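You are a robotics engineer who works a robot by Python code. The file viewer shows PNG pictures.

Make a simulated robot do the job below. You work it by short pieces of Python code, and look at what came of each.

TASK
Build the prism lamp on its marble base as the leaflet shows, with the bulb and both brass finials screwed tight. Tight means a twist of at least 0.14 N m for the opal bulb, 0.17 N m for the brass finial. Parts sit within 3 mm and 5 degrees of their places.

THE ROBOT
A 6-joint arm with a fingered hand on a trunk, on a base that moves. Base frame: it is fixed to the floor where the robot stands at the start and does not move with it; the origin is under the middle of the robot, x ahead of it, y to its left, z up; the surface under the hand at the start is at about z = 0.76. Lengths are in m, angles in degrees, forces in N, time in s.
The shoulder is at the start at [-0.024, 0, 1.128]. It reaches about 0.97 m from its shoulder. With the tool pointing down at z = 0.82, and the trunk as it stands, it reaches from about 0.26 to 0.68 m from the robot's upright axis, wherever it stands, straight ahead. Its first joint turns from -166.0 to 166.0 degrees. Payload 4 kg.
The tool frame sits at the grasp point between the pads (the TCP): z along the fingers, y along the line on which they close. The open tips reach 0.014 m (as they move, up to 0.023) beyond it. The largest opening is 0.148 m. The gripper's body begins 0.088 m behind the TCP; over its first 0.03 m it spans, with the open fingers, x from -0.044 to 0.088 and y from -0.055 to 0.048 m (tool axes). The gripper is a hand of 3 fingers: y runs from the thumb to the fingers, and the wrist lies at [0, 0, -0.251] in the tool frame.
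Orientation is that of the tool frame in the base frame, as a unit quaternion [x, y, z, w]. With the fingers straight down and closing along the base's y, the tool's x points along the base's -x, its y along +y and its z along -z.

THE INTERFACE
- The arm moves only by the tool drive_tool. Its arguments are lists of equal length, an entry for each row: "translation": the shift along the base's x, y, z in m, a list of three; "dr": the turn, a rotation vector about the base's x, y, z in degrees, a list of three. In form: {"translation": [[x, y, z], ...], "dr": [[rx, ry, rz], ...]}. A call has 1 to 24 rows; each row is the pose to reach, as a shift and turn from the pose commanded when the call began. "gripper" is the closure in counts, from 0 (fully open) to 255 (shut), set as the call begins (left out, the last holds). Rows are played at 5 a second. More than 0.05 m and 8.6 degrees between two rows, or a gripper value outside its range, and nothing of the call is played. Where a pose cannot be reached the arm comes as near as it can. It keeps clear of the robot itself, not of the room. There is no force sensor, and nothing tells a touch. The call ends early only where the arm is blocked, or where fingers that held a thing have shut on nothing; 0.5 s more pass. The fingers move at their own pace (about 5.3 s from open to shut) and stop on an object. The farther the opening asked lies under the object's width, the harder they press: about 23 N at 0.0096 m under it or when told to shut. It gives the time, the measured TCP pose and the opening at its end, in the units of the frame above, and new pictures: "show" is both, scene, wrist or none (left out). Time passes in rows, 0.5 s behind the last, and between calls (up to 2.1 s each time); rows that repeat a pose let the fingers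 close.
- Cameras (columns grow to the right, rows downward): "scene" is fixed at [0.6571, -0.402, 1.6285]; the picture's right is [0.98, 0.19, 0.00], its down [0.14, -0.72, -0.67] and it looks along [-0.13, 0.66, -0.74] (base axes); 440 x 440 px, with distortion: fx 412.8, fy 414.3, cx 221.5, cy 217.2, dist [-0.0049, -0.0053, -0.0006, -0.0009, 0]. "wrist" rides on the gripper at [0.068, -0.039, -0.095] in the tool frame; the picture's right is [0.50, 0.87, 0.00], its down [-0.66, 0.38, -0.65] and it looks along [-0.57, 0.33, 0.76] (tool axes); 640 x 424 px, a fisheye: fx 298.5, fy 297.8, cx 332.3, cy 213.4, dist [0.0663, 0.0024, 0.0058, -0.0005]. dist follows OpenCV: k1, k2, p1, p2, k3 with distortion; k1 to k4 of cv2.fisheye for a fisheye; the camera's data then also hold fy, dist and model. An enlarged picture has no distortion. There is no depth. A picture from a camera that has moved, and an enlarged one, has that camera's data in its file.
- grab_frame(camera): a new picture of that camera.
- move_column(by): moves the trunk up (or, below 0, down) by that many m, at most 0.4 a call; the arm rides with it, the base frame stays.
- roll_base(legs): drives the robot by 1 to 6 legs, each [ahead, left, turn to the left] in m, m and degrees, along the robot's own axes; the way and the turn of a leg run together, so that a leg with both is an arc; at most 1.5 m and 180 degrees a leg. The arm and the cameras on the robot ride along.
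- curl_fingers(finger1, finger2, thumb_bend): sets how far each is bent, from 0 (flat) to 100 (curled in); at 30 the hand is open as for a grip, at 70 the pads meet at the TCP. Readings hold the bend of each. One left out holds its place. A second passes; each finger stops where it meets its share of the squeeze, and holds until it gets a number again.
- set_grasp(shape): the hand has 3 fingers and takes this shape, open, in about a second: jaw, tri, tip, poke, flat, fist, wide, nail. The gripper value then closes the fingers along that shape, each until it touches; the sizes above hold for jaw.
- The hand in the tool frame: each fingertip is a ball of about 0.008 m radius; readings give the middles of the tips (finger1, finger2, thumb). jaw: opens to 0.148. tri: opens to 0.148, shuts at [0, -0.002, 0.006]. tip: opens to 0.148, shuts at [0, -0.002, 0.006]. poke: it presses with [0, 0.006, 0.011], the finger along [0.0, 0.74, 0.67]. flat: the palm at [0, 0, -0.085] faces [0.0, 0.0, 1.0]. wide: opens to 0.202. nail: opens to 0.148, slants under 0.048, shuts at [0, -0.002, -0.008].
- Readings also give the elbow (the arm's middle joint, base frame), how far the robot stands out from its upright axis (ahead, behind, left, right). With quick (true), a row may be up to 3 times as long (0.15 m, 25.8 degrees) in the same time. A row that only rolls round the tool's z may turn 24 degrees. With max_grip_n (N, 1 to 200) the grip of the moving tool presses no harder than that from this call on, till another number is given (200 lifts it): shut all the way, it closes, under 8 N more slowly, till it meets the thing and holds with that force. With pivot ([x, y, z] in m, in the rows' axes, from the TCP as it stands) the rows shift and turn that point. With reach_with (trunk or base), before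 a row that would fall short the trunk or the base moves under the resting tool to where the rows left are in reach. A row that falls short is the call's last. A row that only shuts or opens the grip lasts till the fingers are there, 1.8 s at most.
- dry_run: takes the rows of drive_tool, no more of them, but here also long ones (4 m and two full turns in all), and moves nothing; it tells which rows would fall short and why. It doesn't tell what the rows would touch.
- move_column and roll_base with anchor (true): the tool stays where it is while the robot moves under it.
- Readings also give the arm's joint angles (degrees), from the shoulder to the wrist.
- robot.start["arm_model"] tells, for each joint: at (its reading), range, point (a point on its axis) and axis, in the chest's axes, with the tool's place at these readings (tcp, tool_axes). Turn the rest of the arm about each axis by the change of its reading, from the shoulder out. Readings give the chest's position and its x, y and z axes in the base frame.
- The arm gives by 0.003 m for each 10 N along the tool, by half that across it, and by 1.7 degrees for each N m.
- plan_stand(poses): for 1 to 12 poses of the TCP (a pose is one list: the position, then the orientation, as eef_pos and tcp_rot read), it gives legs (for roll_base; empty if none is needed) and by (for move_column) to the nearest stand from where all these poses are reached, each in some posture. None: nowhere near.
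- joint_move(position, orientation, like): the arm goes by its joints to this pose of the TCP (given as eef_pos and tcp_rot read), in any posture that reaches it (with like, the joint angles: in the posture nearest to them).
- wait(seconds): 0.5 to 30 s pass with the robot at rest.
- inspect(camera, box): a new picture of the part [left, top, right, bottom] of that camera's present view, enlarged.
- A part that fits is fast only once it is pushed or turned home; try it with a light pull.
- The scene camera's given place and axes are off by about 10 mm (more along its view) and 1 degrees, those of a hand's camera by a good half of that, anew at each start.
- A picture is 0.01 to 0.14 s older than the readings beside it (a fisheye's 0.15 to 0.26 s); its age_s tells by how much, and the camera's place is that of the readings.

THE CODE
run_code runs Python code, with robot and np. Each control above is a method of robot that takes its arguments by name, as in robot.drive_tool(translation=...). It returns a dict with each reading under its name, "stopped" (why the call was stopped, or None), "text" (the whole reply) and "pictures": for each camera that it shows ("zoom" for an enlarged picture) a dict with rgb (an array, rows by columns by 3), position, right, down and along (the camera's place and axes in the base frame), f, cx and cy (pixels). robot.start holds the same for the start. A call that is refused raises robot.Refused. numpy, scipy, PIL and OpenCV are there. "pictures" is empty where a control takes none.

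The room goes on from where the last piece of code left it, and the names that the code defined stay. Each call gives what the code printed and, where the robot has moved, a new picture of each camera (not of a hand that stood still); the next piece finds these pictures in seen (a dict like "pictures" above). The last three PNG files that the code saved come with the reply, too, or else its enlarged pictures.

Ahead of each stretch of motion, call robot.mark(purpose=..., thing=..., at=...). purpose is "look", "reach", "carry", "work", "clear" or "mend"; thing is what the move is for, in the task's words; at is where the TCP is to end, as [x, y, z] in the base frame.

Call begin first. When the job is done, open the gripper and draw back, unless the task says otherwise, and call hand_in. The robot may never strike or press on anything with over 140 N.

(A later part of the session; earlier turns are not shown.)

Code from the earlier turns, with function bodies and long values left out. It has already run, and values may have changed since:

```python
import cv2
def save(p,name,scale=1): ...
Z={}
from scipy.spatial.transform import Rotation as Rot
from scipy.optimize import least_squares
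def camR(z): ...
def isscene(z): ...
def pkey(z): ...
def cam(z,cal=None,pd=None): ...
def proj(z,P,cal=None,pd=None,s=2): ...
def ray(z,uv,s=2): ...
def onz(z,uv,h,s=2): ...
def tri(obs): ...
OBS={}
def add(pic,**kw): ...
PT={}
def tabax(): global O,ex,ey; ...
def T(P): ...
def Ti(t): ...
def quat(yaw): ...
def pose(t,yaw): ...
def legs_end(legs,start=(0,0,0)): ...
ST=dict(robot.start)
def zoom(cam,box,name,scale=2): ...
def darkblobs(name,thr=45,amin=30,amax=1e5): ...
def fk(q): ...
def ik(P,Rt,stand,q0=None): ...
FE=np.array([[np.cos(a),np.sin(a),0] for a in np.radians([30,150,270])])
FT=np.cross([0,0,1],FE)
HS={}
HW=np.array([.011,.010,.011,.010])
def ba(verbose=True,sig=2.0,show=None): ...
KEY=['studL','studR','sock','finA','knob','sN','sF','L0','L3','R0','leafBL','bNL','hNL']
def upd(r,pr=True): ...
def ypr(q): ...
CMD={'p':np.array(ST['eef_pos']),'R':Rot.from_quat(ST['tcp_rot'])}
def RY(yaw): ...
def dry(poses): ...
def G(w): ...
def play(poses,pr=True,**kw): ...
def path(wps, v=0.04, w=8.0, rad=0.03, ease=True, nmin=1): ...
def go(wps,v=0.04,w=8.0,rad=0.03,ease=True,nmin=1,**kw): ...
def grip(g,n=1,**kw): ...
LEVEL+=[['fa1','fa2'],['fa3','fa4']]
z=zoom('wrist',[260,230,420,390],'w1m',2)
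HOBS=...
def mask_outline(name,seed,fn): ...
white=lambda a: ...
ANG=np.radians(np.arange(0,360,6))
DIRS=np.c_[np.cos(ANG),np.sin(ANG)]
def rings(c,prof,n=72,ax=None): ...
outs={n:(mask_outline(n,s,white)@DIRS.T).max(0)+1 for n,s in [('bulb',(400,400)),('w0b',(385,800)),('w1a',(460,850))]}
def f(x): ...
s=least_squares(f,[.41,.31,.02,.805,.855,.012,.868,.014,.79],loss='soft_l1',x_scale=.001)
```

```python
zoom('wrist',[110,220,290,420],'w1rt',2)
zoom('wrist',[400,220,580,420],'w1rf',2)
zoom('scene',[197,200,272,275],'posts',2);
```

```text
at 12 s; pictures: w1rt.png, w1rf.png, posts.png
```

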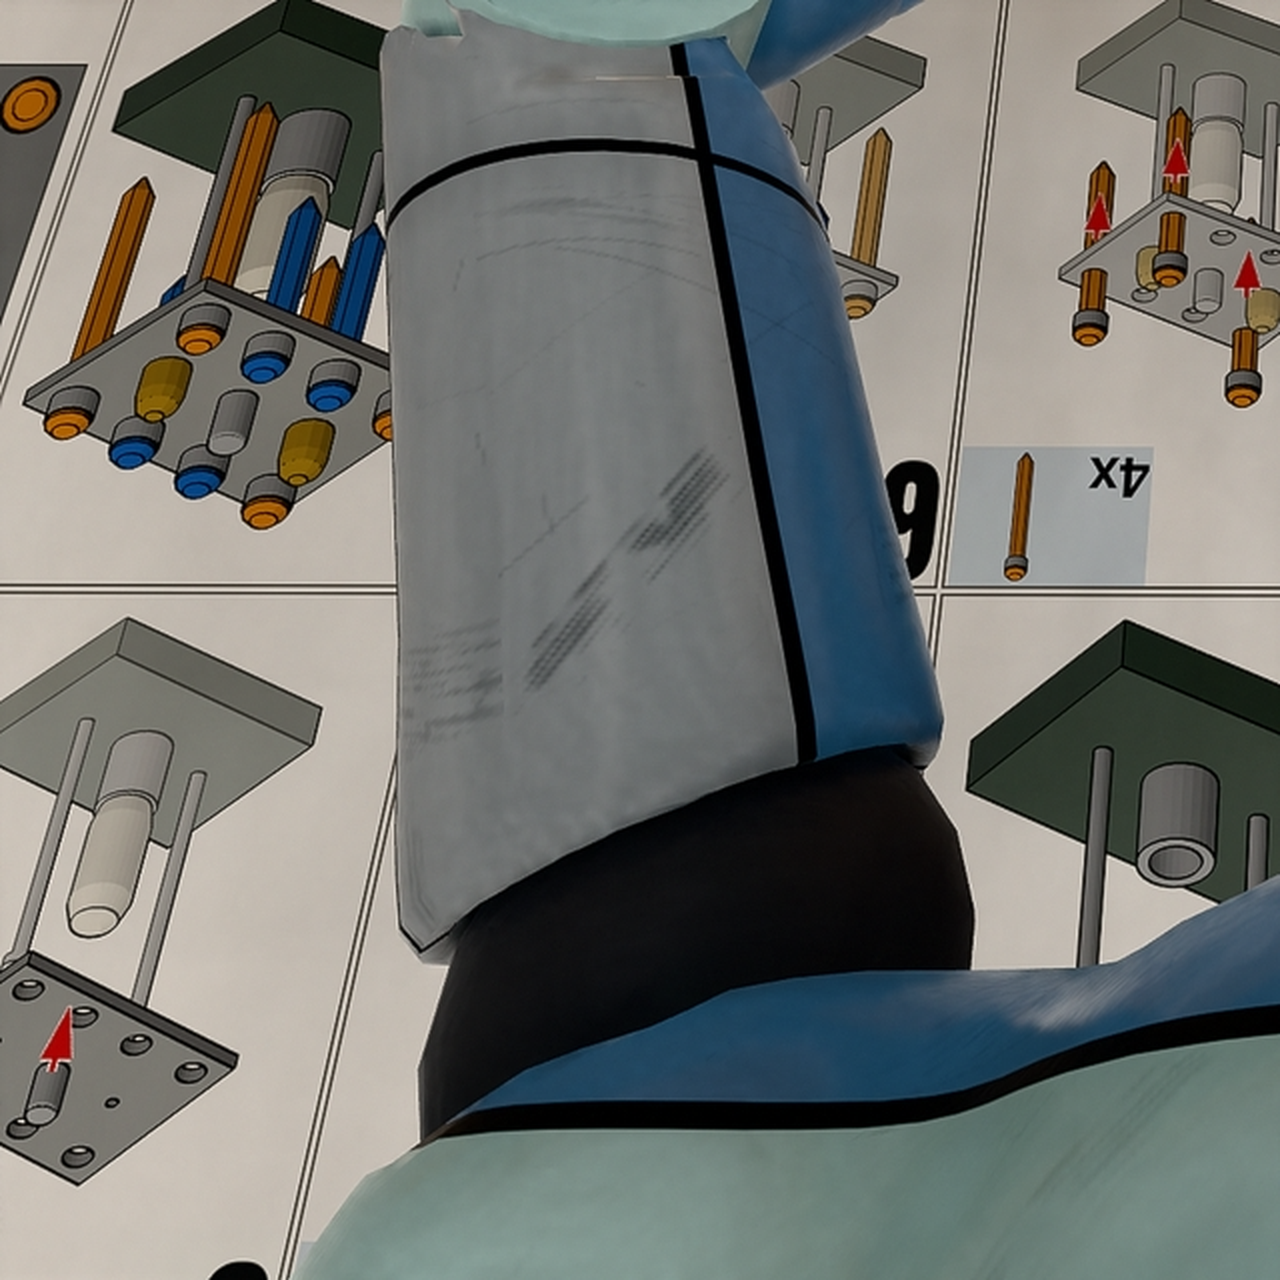

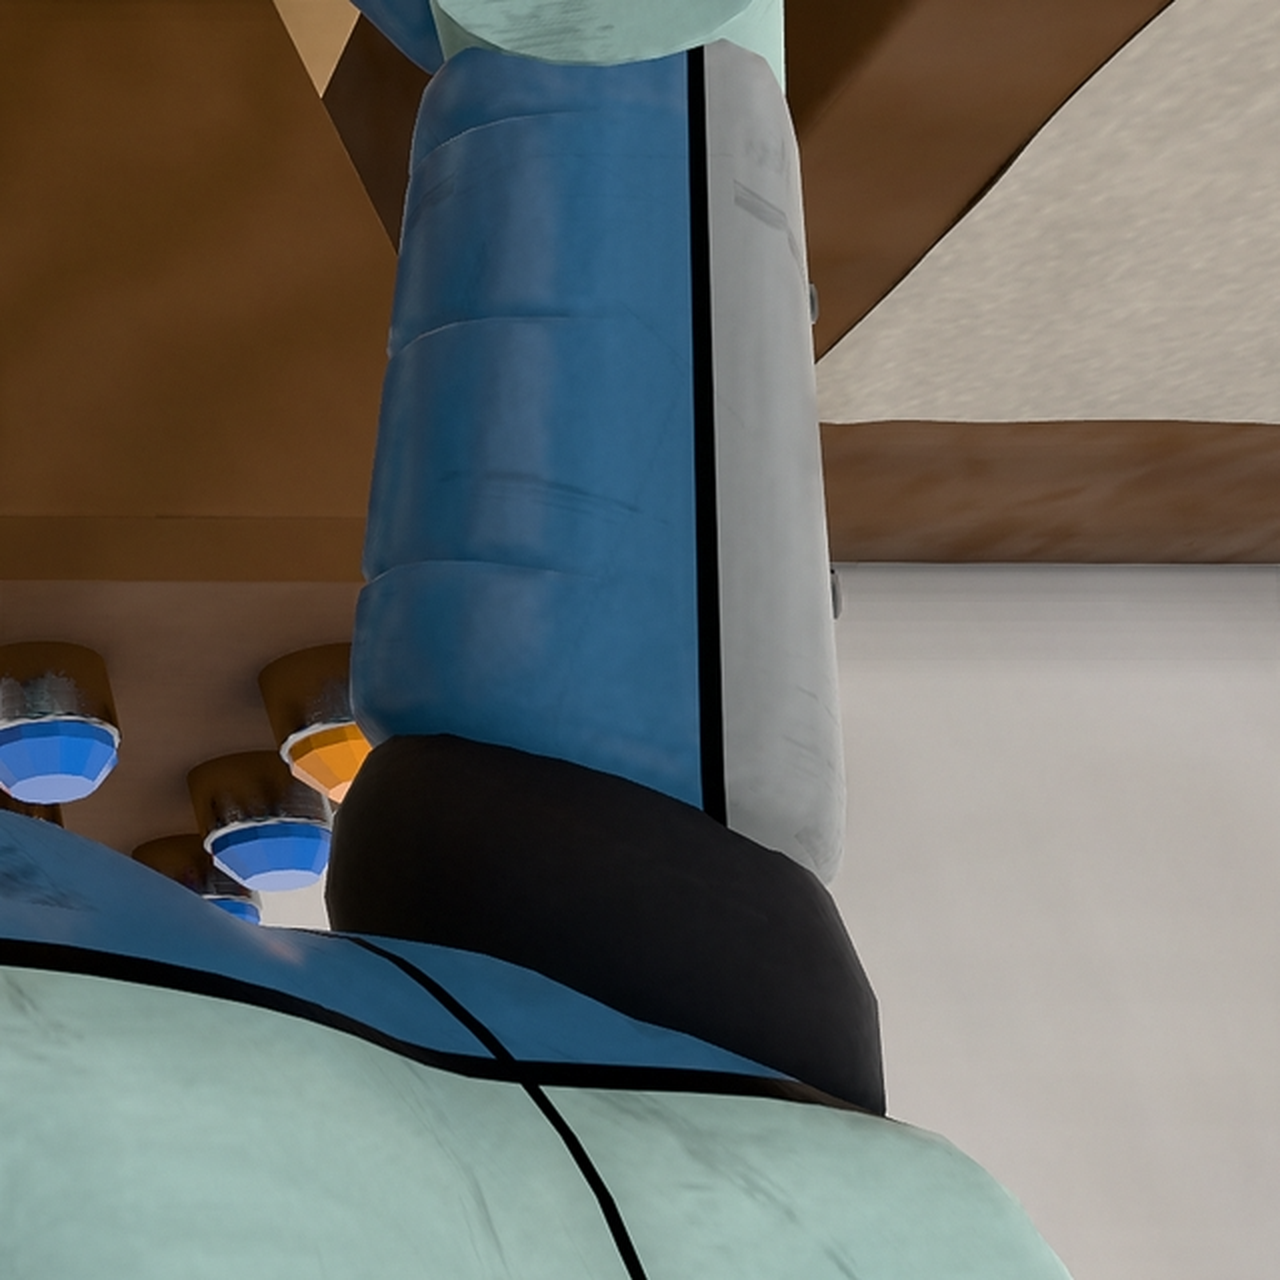

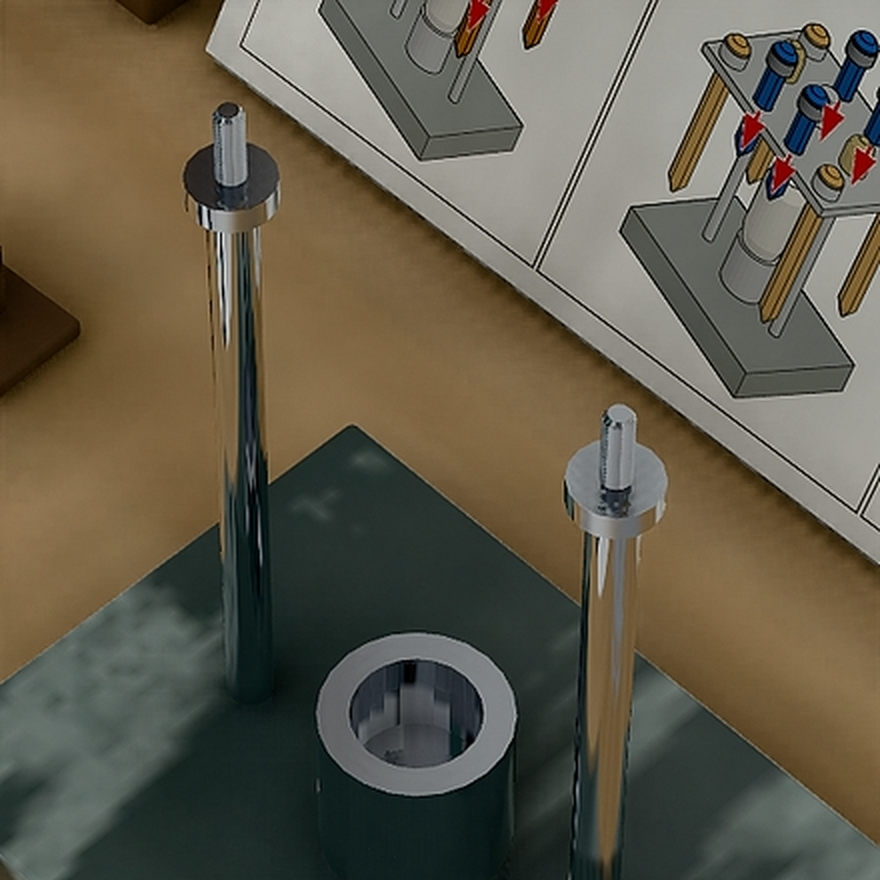

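```python
def infinger(n,uv,f,off=0):
    z=Z[n];C,d=ray(n,uv);C=z['rot'].inv().apply(C-z['tcp']);d=z['rot'].inv().apply(d)
    P=C+d*(off-C@FT[f])/(d@FT[f]);return np.array([P@FE[f],P[2]])
for uv in [(420,1100),(972,940),(400,930),(940,740),(385,230),(828,230)]: print('thumb',uv,infinger('w1rt',uv,2))
for uv in [(885,1100),(326,900),(843,830),(350,690),(800,150),(410,160)]: print('f1',uv,infinger('w1rf',uv,0))
def zon(n,xy,uv):
    zs=np.linspace(0.7,1.2,2501);e=np.linalg.norm(proj(n,np.c_[np.tile(xy[:2],(len(zs),1)),zs])-uv,axis=1);return round(zs[np.argmin(e)],4),round(e.min(),1)
def span(n,a,b,h): return np.linalg.norm(onz(n,a,h)-onz(n,b,h))
print(zon('posts',PT['studL'],(228,110)),zon('posts',PT['studL'],(232,175)),zon('posts',PT['studL'],(233,198)))
print(zon('posts',PT['studR'],(620,412)),zon('posts',PT['studR'],(616,478)))
print('collar',span('posts',(565,478),(667,478),.951),'stud',span('posts',(601,440),(635,440),.96),'post',span('posts',(582,560),(640,560),.93))
print('sock',span('posts',(316,713),(517,713),.83),span('posts',(349,713),(484,713),.83),onz('posts',(416.5,714),.83),zon('posts',PT['sock'],(416,779)),(PT['studL']+PT['studR'])/2)
```

```text
thumb (420, 1100) [ 0.0478 -0.0948]
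thumb (972, 940) [ 0.0292 -0.0875]
thumb (400, 930) [ 0.0509 -0.09  ]
thumb (940, 740) [ 0.0328 -0.0799]
thumb (385, 230) [ 0.0659 -0.0628]
thumb (828, 230) [ 0.0468 -0.0549]
f1 (885, 1100) [ 0.0469 -0.0957]
f1 (326, 900) [ 0.029  -0.0873]
f1 (843, 830) [ 0.0503 -0.0872]
f1 (350, 690) [ 0.0332 -0.0788]
f1 (800, 150) [ 0.066  -0.0559]
f1 (410, 160) [ 0.0475 -0.049 ]
(np.float64(0.9684), np.float64(0.7)) (np.float64(0.9506), np.float64(2.4)) (np.float64(0.944), np.float64(2.5))
(np.float64(0.9686), np.float64(1.5)) (np.float64(0.95), np.float64(1.3))
collar 0.018056010031540583 stud 0.005977897845321183 post 0.0104379564364408
sock 0.040383901828339556 0.027123513955575884 [0.567 0.173 0.83 ] (np.float64(0.8072), np.float64(0.9)) [0.5663 0.1738 0.9681]
at 12 s; pictures: none, as the robot has not moved
```

```python
from scipy.optimize import fsolve
B0=np.array([0.038,-0.0915]);LL=[0.0515,0.0345,0.0228]
def chain(r,k=0.7):
    def pts(q):
        a=np.cumsum([q[0],-q[1],-k*q[1]]);P=[B0]
        for l,t in zip(LL,a): P.append(P[-1]+l*np.array([np.sin(t),np.cos(t)]))
        return np.array(P)
    return pts(fsolve(lambda q:pts(q)[-1]-[r,0.006],[.5,.6]))
print(chain(.082),chain(.04),chain(.04,0),chain(.028),chain(.028,0),chain(.02),chain(.02,0),sep='\n')
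def handpts(rs):
    out=[]
    for f,r in enumerate(rs):
        c=chain(r,0.7 if f<2 or r>.07 else 0)
        for i,(ra,rb) in enumerate([(.0102,.0098),(.0095,.0088),(.0086,.008)]):
            for t in np.linspace(0,1,16):
                p=c[i]*(1-t)+c[i+1]*t;out.append(np.r_[FE[f]*p[0]+[0,0,p[1]],ra*(1-t)+rb*t,f])
    for rr in np.arange(0,.041,.004):
        for a in np.radians(np.arange(0,360,6)): out.append([rr*np.cos(a),rr*np.sin(a),-0.093 if rr<.03 else -0.096,0.008,3])
    return np.array(out)
def cyl_d(P,xy,r,z0,z1):
    a=np.linalg.norm(P[:,:2]-xy,axis=1)-r;b=np.maximum(z0-P[:,2],P[:,2]-z1)
    return np.hypot(np.maximum(a,0),np.maximum(b,0))+np.minimum(np.maximum(a,b),0)
def post_clear(H,p,R):
    P=R.apply(H[:,:3])+p
    d=np.min([cyl_d(P,PT[s][:2],r,z0,z1) for s in ('studL','studR') for r,z0,z1 in [(.0052,.79,.944),(.009,.944,.950),(.003,.95,.9683)]],axis=0)-H[:,3]
    return d.min(),int(H[np.argmin(d),4])
SK=np.array([0.5666,0.1734])
def scan(rs,off,ztip,tilt=0,m=0.001):
    H=handpts(rs);ys=np.arange(-130,180,1.);c=[]
    for y in ys:
        R=RY(y)*Rot.from_euler('x',tilt,degrees=True);p=np.r_[SK,ztip]-R.apply([0,off,.006]);c.append(post_clear(H,p,R)[0])
    c=np.array(c);ok=np.r_[0,c>m,0];e=np.flatnonzero(np.diff(ok));return [(int(ys[a]),int(ys[b-1])) for a,b in zip(e[::2],e[1::2])],round(c[np.argmin(abs(ys-53))]*1e3,1)
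for zt_ in (0.887,0.895,0.903):
    print(zt_,'3f',scan([.028]*3,0,zt_))
    for tl in (0,-4,4,8): print('   2f',tl,scan([.0323,.0323,.082],.0162,zt_,tl))
    print('   2f+',scan([.032,.032,.082],.02,zt_))
```

```text
[[ 0.038  -0.0915]
 [ 0.0673 -0.0491]
 [ 0.0786 -0.0166]
 [ 0.082   0.006 ]]
[[ 0.038  -0.0915]
 [ 0.0613 -0.0456]
 [ 0.0543 -0.0118]
 [ 0.04    0.006 ]]
[[ 0.038  -0.0915]
 [ 0.063  -0.0465]
 [ 0.0492 -0.0149]
 [ 0.04    0.006 ]]
[[ 0.038  -0.0915]
 [ 0.055  -0.0429]
 [ 0.0441 -0.0102]
 [ 0.028   0.006 ]]
[[ 0.038  -0.0915]
 [ 0.0568 -0.0435]
 [ 0.0395 -0.0137]
 [ 0.028   0.006 ]]
[[ 0.038  -0.0915]
 [ 0.0499 -0.0414]
 [ 0.0367 -0.0095]
 [ 0.02    0.006 ]]
[[ 0.038  -0.0915]
 [ 0.0516 -0.0418]
 [ 0.0326 -0.013 ]
 [ 0.02    0.006 ]]
0.887 3f ([(-104, -90), (-43, -30), (16, 30), (77, 90), (136, 150)], np.float64(-13.9))
   2f 0 ([(-120, -73), (0, 49), (58, 107)], np.float64(0.4))
   2f -4 ([(-130, -69), (-5, 111), (176, 179)], np.float64(3.0))
   2f 4 ([(-116, -78), (4, 44), (63, 102)], np.float64(-1.9))
   2f 8 ([(-114, -83), (9, 41), (66, 97)], np.float64(-3.8))
   2f+ ([(-130, -69), (-4, 111), (176, 179)], np.float64(3.4))
0.895 3f ([(-105, -89), (-44, -29), (16, 32), (75, 91), (136, 151)], np.float64(-13.9))
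   2f 0 ([(-130, -74), (0, 106)], np.float64(5.0))
   2f -4 ([(-130, -70), (-3, 110), (177, 179)], np.float64(7.2))
   2f 4 ([(-130, -78), (4, 102)], np.float64(3.1))
   2f 8 ([(-130, -128), (-125, -82), (8, 98)], np.float64(1.6))
   2f+ ([(-130, -70), (-4, 110), (177, 179)], np.float64(8.0))
0.903 3f ([(-105, -89), (-44, -29), (15, 31), (76, 91), (135, 151)], np.float64(-13.2))
   2f 0 ([(-130, -73), (0, 107)], np.float64(9.5))
   2f -4 ([(-130, -70), (-4, 110), (177, 179)], np.float64(11.3))
   2f 4 ([(-130, -77), (3, 103)], np.float64(8.1))
   2f 8 ([(-130, -80), (7, 100)], np.float64(7.1))
   2f+ ([(-130, -69), (-4, 111), (176, 179)], np.float64(12.6))
at 12 s; pictures: none, as the robot has not moved
```

```python
tgt=[0.4122,0.3106,0.848]
robot.mark(purpose='reach',thing='opal bulb',at=tgt)
go([tgt+[22.7]],v=0.02,gripper=G(0.052))
grip(255,max_grip_n=10);print(ST['fingertips'])
zoom('wrist',[230,90,450,310],'g1',2);zoom('scene',[145,175,225,255],'g1s');
```

```text
t 13.6 stop None pos [0.4124, 0.3098, 0.8477] yaw/tilt [22.73 -0.07  0.25] w 0.0503 bend [56.0, 56.0, 57.0] q [-8.8, 25.9, 0.0, 130.3, -3.8, 16.2, -53.4]
   err [ 0.2  -0.8  -0.3   0.25 -0.07  0.03]
t 14.9 stop None pos [0.4122, 0.3096, 0.8477] yaw/tilt [22.73 -0.07  0.25] w 0.0343 bend [60.0, 61.0, 61.0] q [-8.8, 25.9, 0.0, 130.3, -3.8, 16.2, -53.4]
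   err [ 0.   -1.   -0.3   0.25 -0.07  0.03]
[[0.0226, 0.0137, 0.0054], [-0.0213, 0.0133, 0.0057], [-0.0006, -0.0238, 0.0054]]
at 15 s; pictures: scene, wrist, g1.png, g1s.png
```

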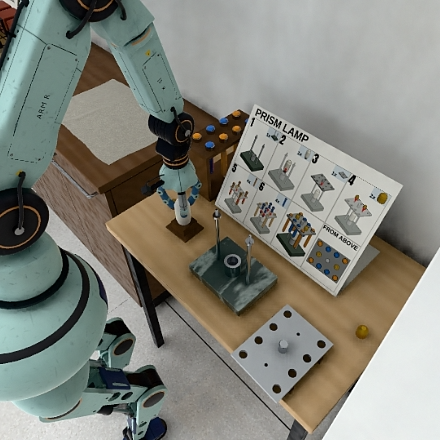

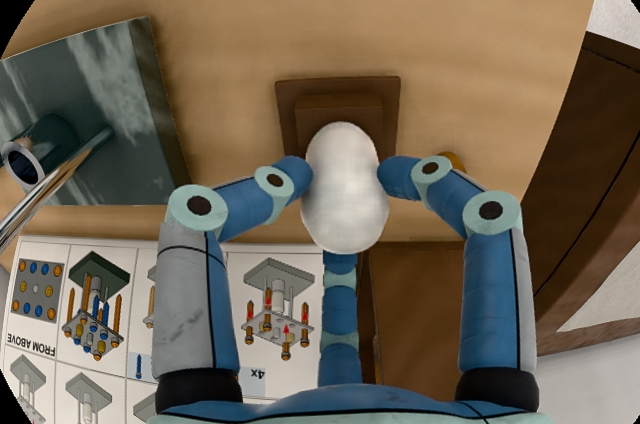

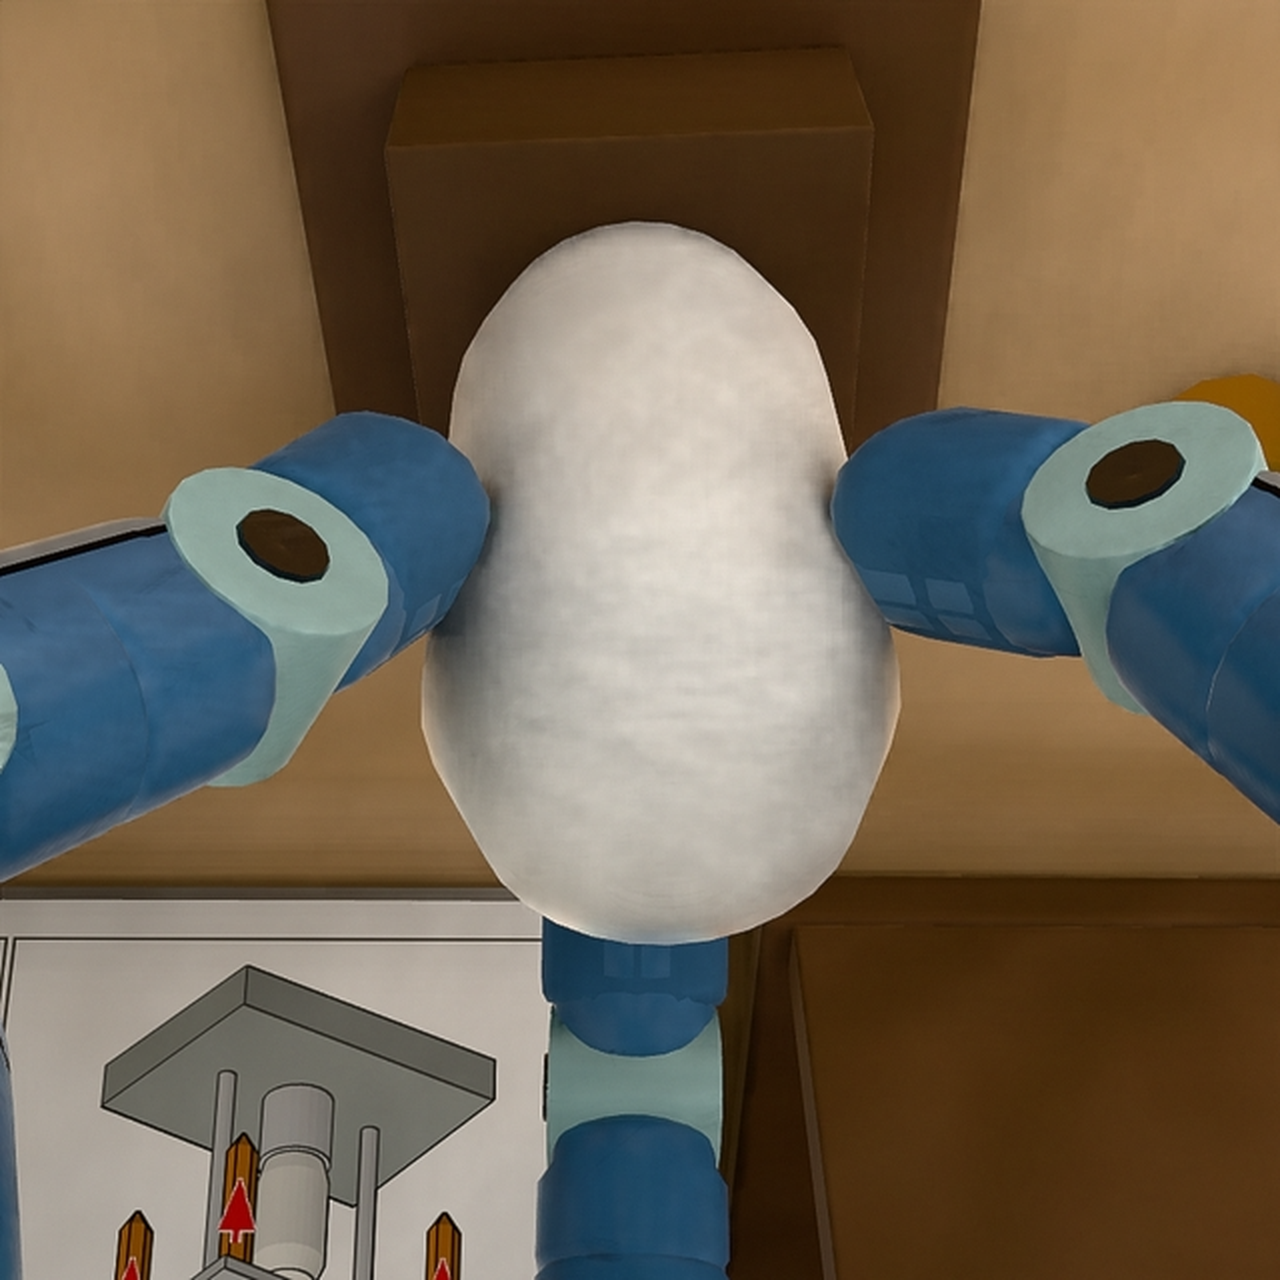

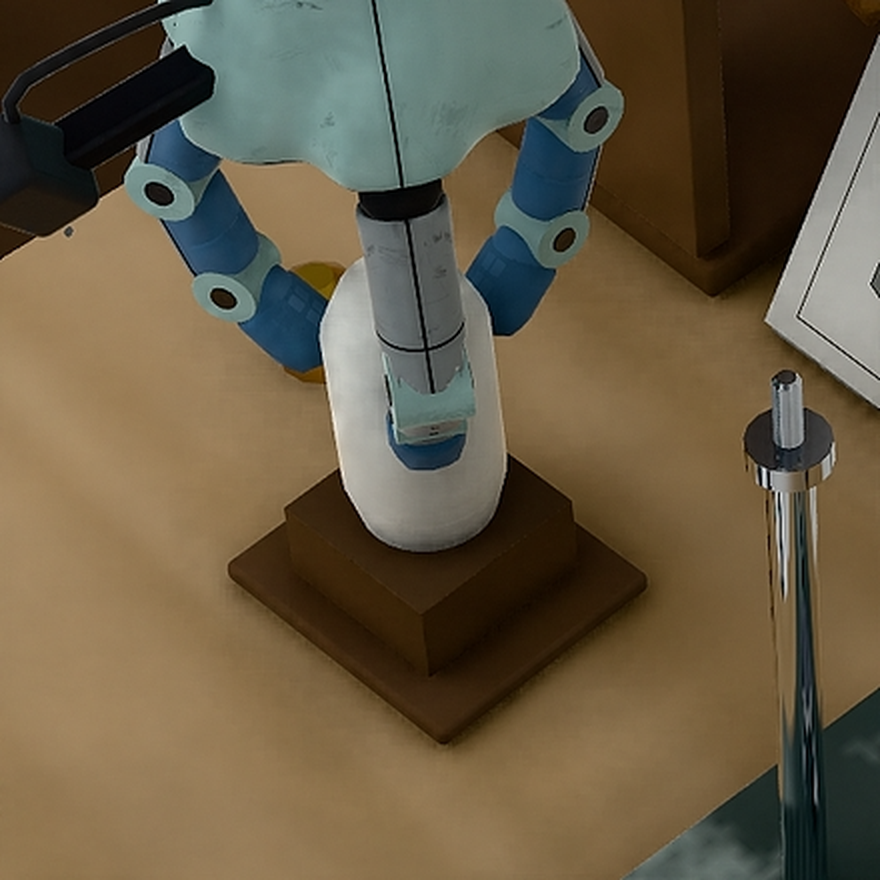

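```python
add('g1',hNR=(385,148),hNL=(874,126))
b=T(CMD['p'])
wps=[np.r_[CMD['p'][:2],0.90,22.7],np.r_[Ti([-0.12,-0.045,1.0]),22.7],np.r_[Ti([-0.01,-0.055,1.0]),22.7],np.r_[SK,0.995,22.7],np.r_[SK,0.925,22.7]]
H=handpts([.028]*3);P=path(wps,v=0.005,rad=0.025)
print(min(post_clear(H,p[:3],RY(p[3]))[0] for p in P),min(np.linalg.norm(p[:2]-PT['studL'][:2]) for p in P))
robot.mark(purpose='carry',thing='opal bulb',at=list(wps[-1][:3]))
go(wps,v=0.025,rad=0.025)
zoom('wrist',[250,70,430,270],'c1',2);zoom('scene',[180,175,290,285],'c1s');print(ST['fingertips'])
```

```text
0.0070830372523625305 0.04980097907109464
t 19.2 stop None pos [0.5659, 0.1737, 0.9256] yaw/tilt [22.73  0.02  0.11] w 0.0346 bend [60.0, 61.0, 61.0] q [22.3, 17.5, 0.0, 124.2, 5.5, 31.4, -92.6]
   err [-0.7   0.3   0.6   0.11  0.02  0.03]
[[0.0216, 0.014, 0.0059], [-0.0213, 0.0133, 0.0057], [-0.0006, -0.0238, 0.0054]]
at 19 s; pictures: scene, wrist, c1.png, c1s.png
```

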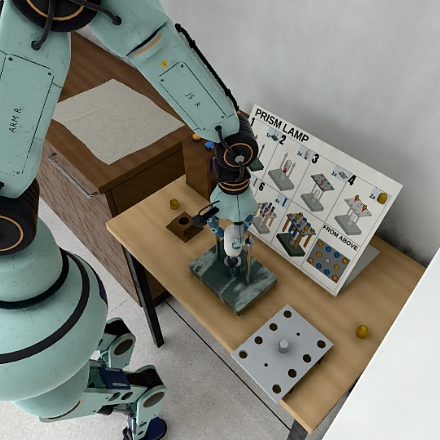

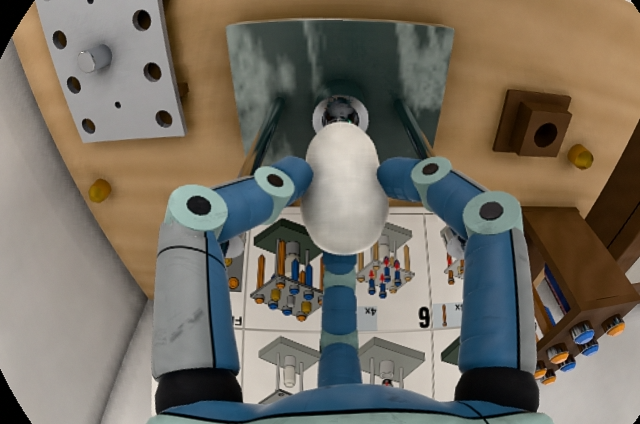

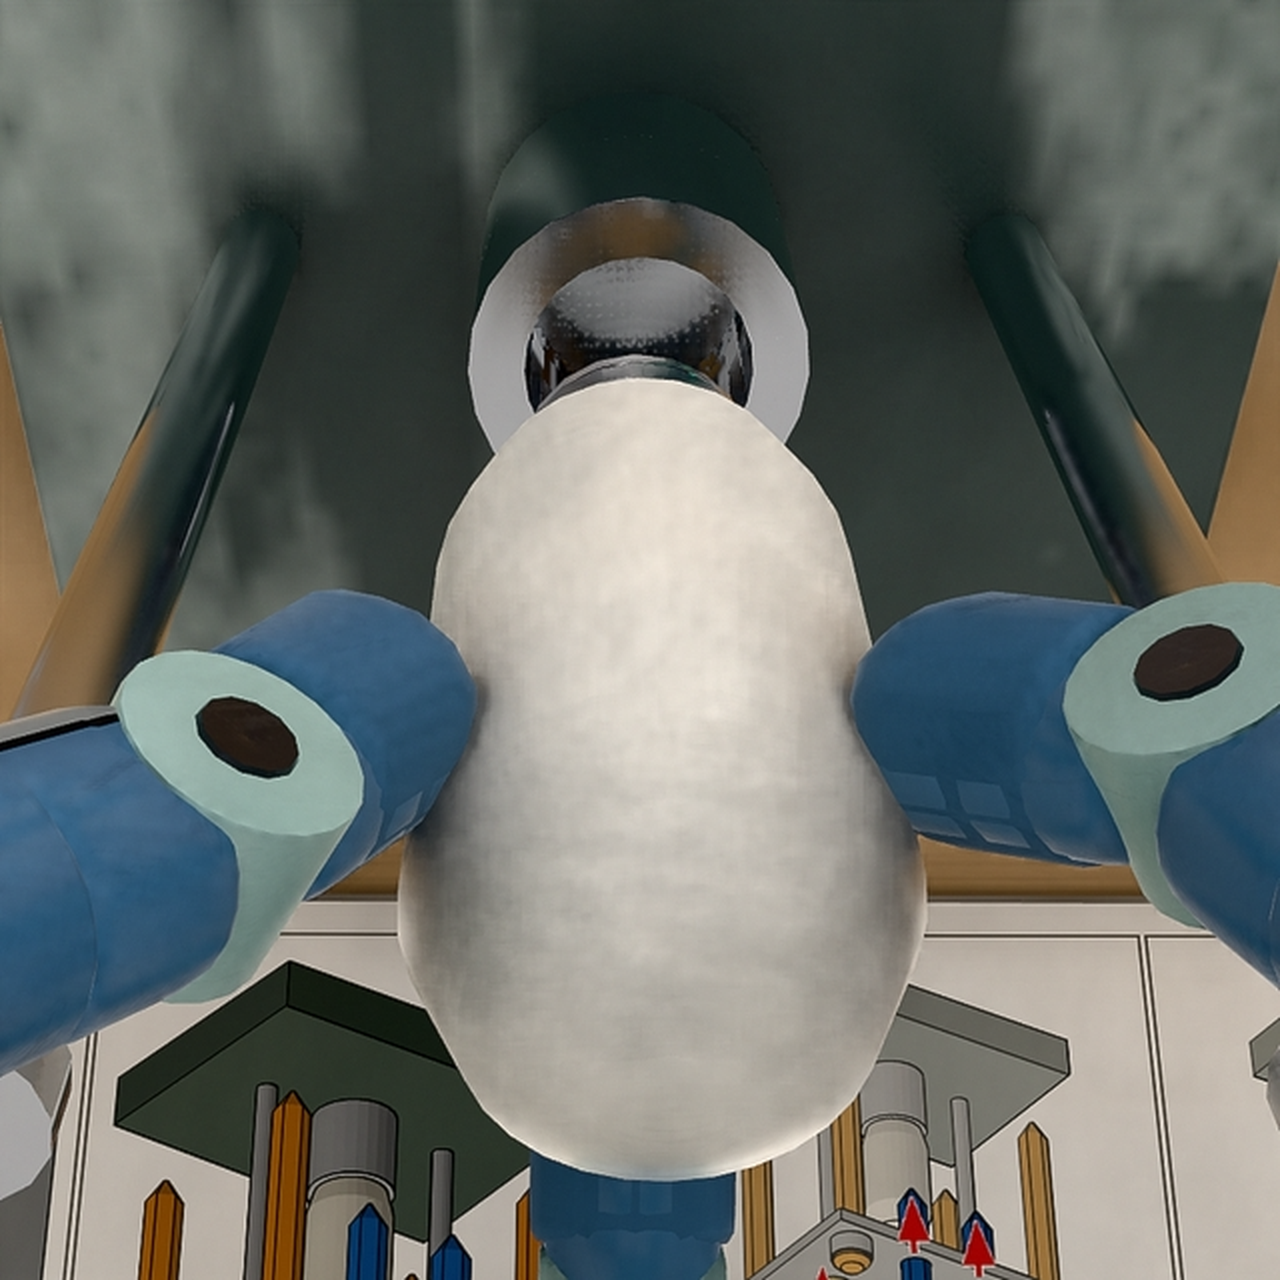

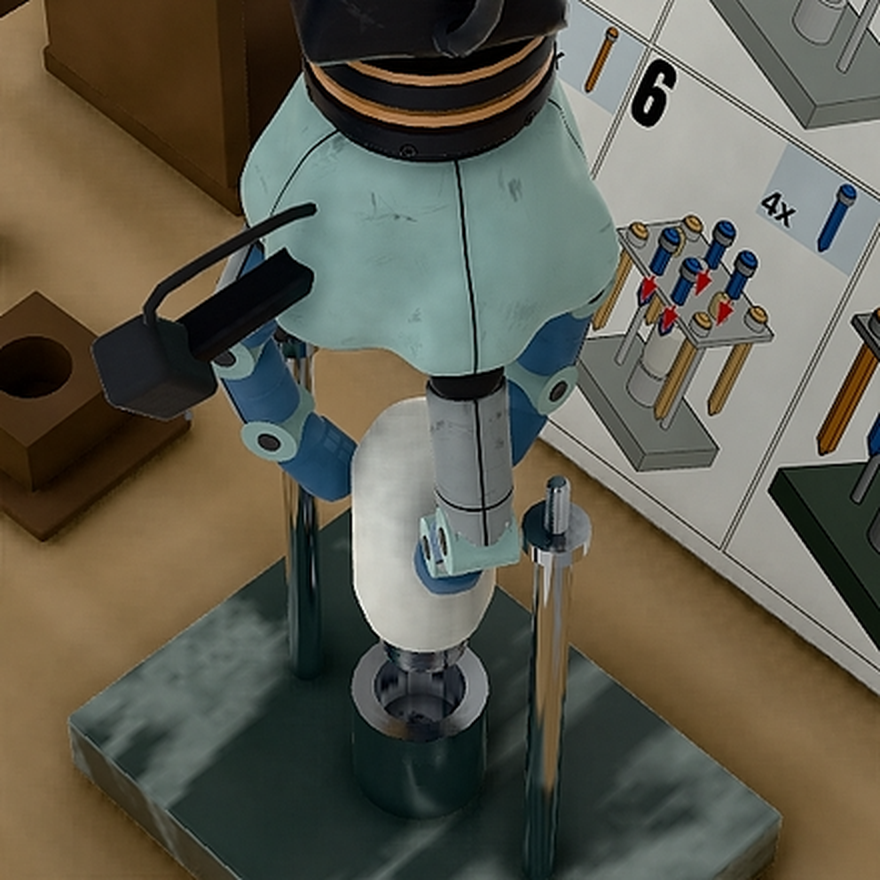

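```python
zoom('wrist',[55,30,200,210],'c1a',2);zoom('wrist',[215,5,465,160],'c1b',2);zoom('wrist',[490,80,605,185],'c1c',2)
for n,ks in [('c1a',['knob','sF','hl3','hr3','hl2','hr2','pFL','pFR']),('c1b',['bNL','bNR','sock']),('c1c',['finA','hNL','hNR'])]: print(n,{k:np.round(proj(n,PT[k])).tolist() for k in ks})
```

```text
c1a {'knob': [390.0, 353.0], 'sF': [719.0, 678.0], 'hl3': [1042.0, 794.0], 'hr3': [507.0, 779.0], 'hl2': [931.0, 509.0], 'hr2': [321.0, 493.0], 'pFL': [1176.0, 896.0], 'pFR': [477.0, 878.0]}
c1b {'bNL': [1181.0, 384.0], 'bNR': [69.0, 376.0], 'sock': [622.0, 891.0]}
c1c {'finA': [922.0, 926.0], 'hNL': [781.0, 539.0], 'hNR': [379.0, 559.0]}
at 19 s; pictures: c1a.png, c1b.png, c1c.png
```

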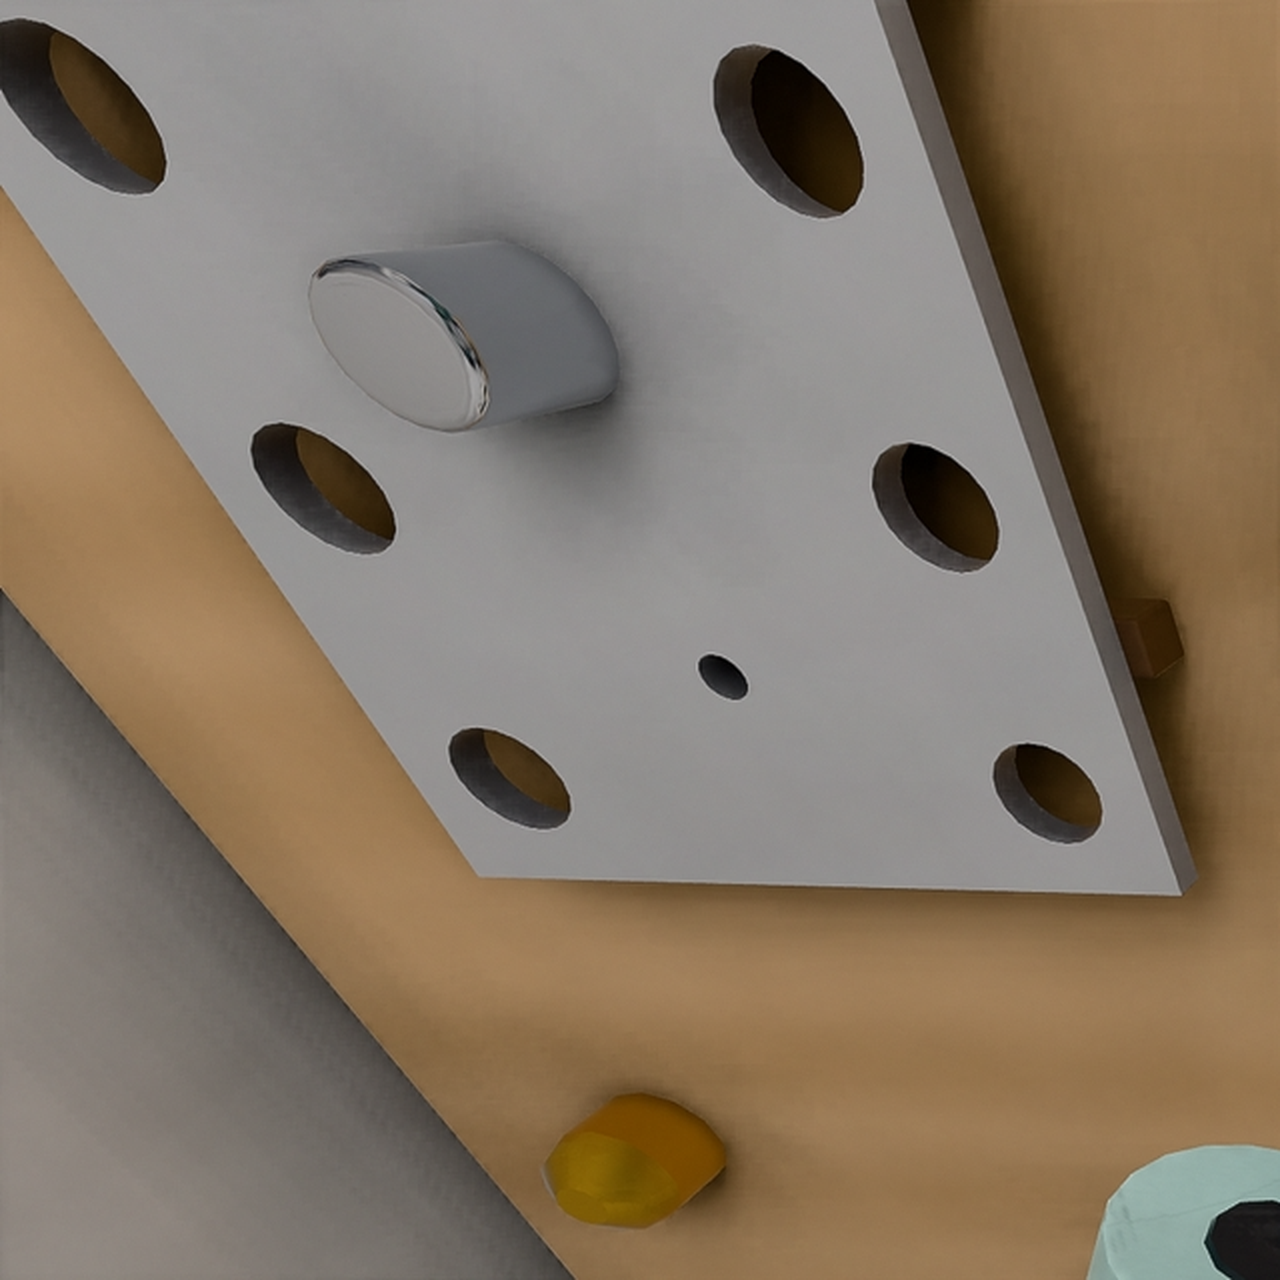

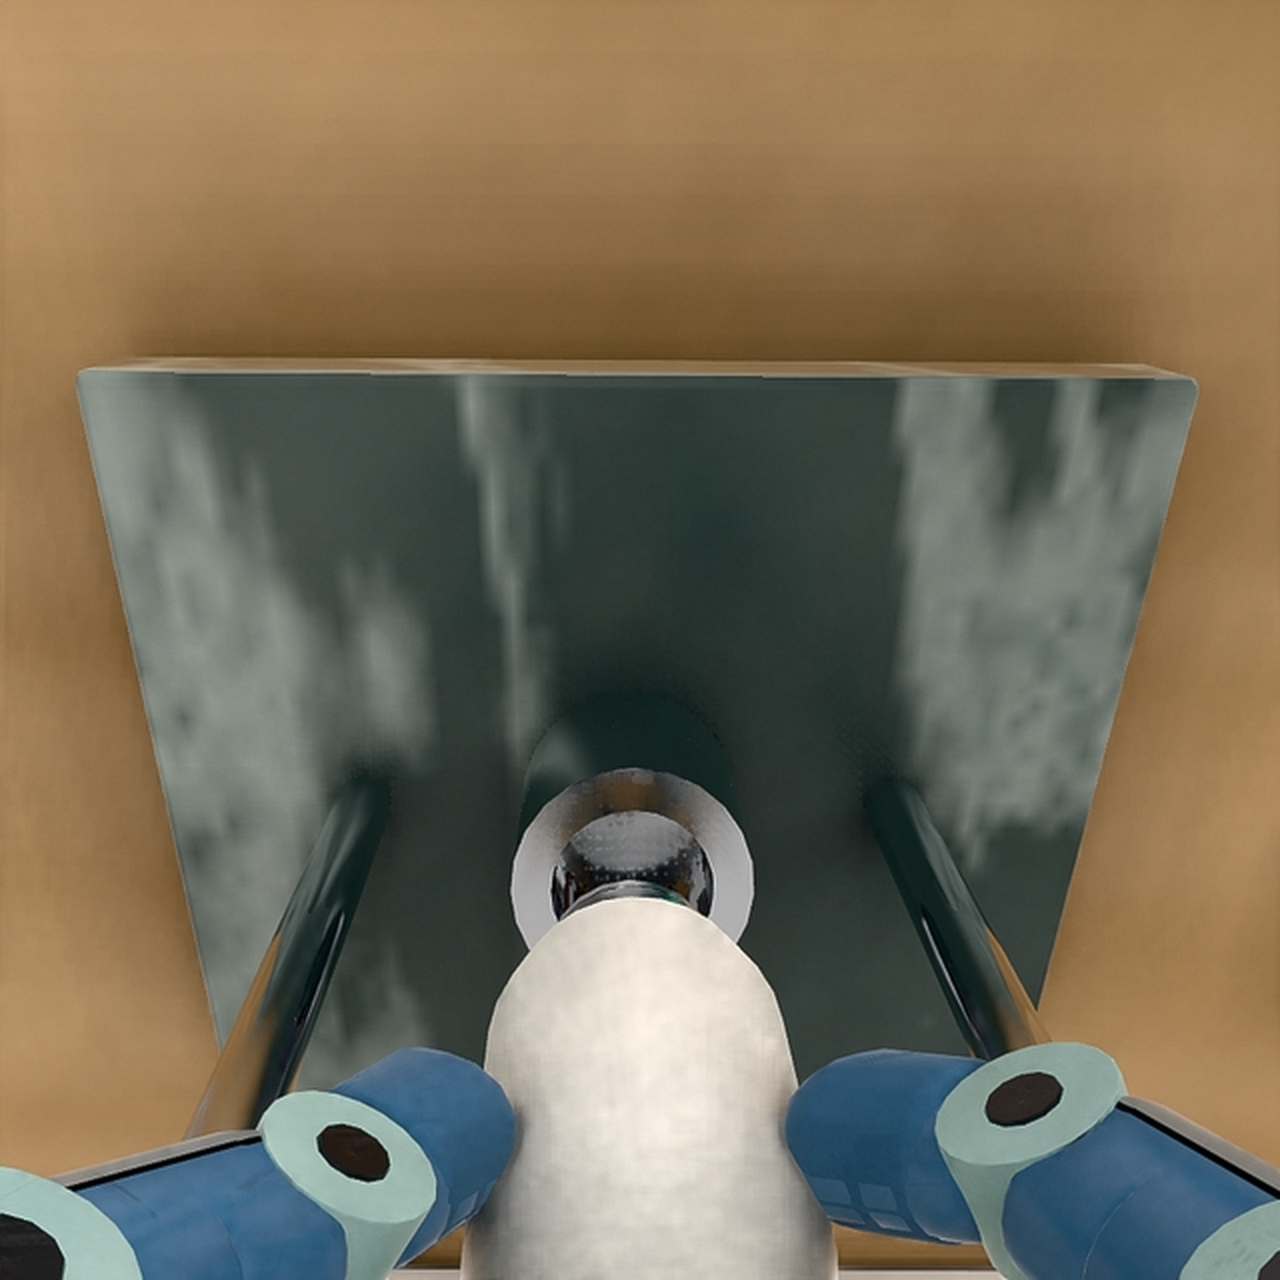

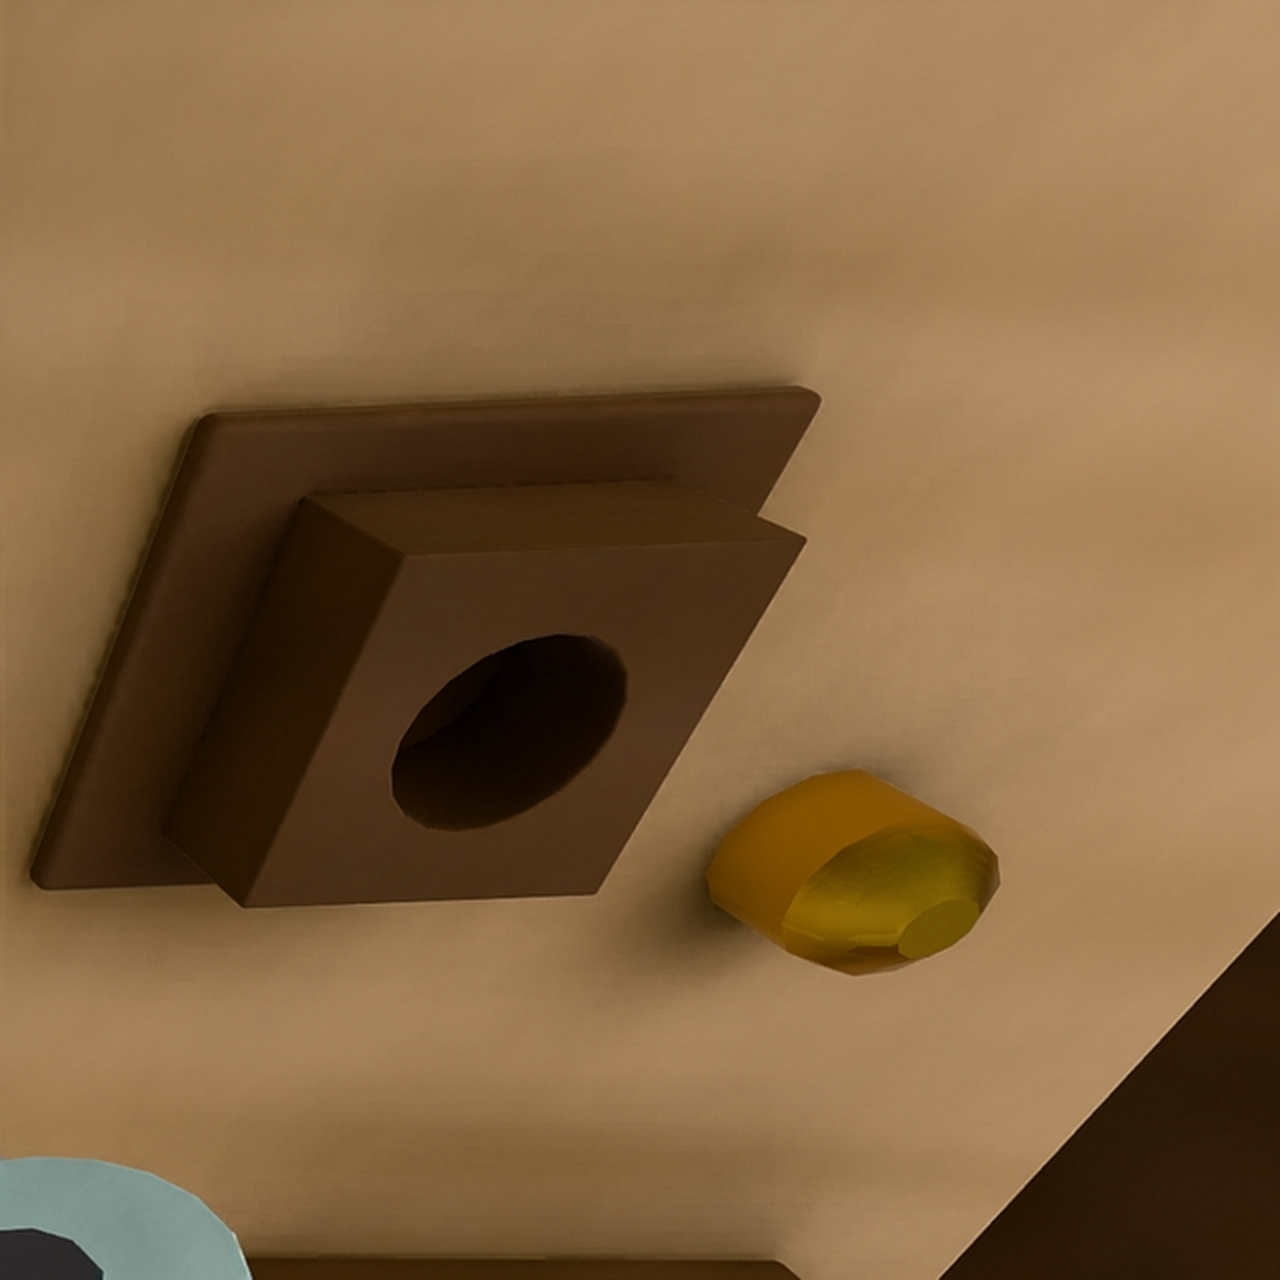

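```python
zoom('scene',[208,228,258,278],'c1t',2);zoom('wrist',[305,85,378,158],'c1w',2);
```

```text
at 19 s; pictures: c1t.png, c1w.png
```

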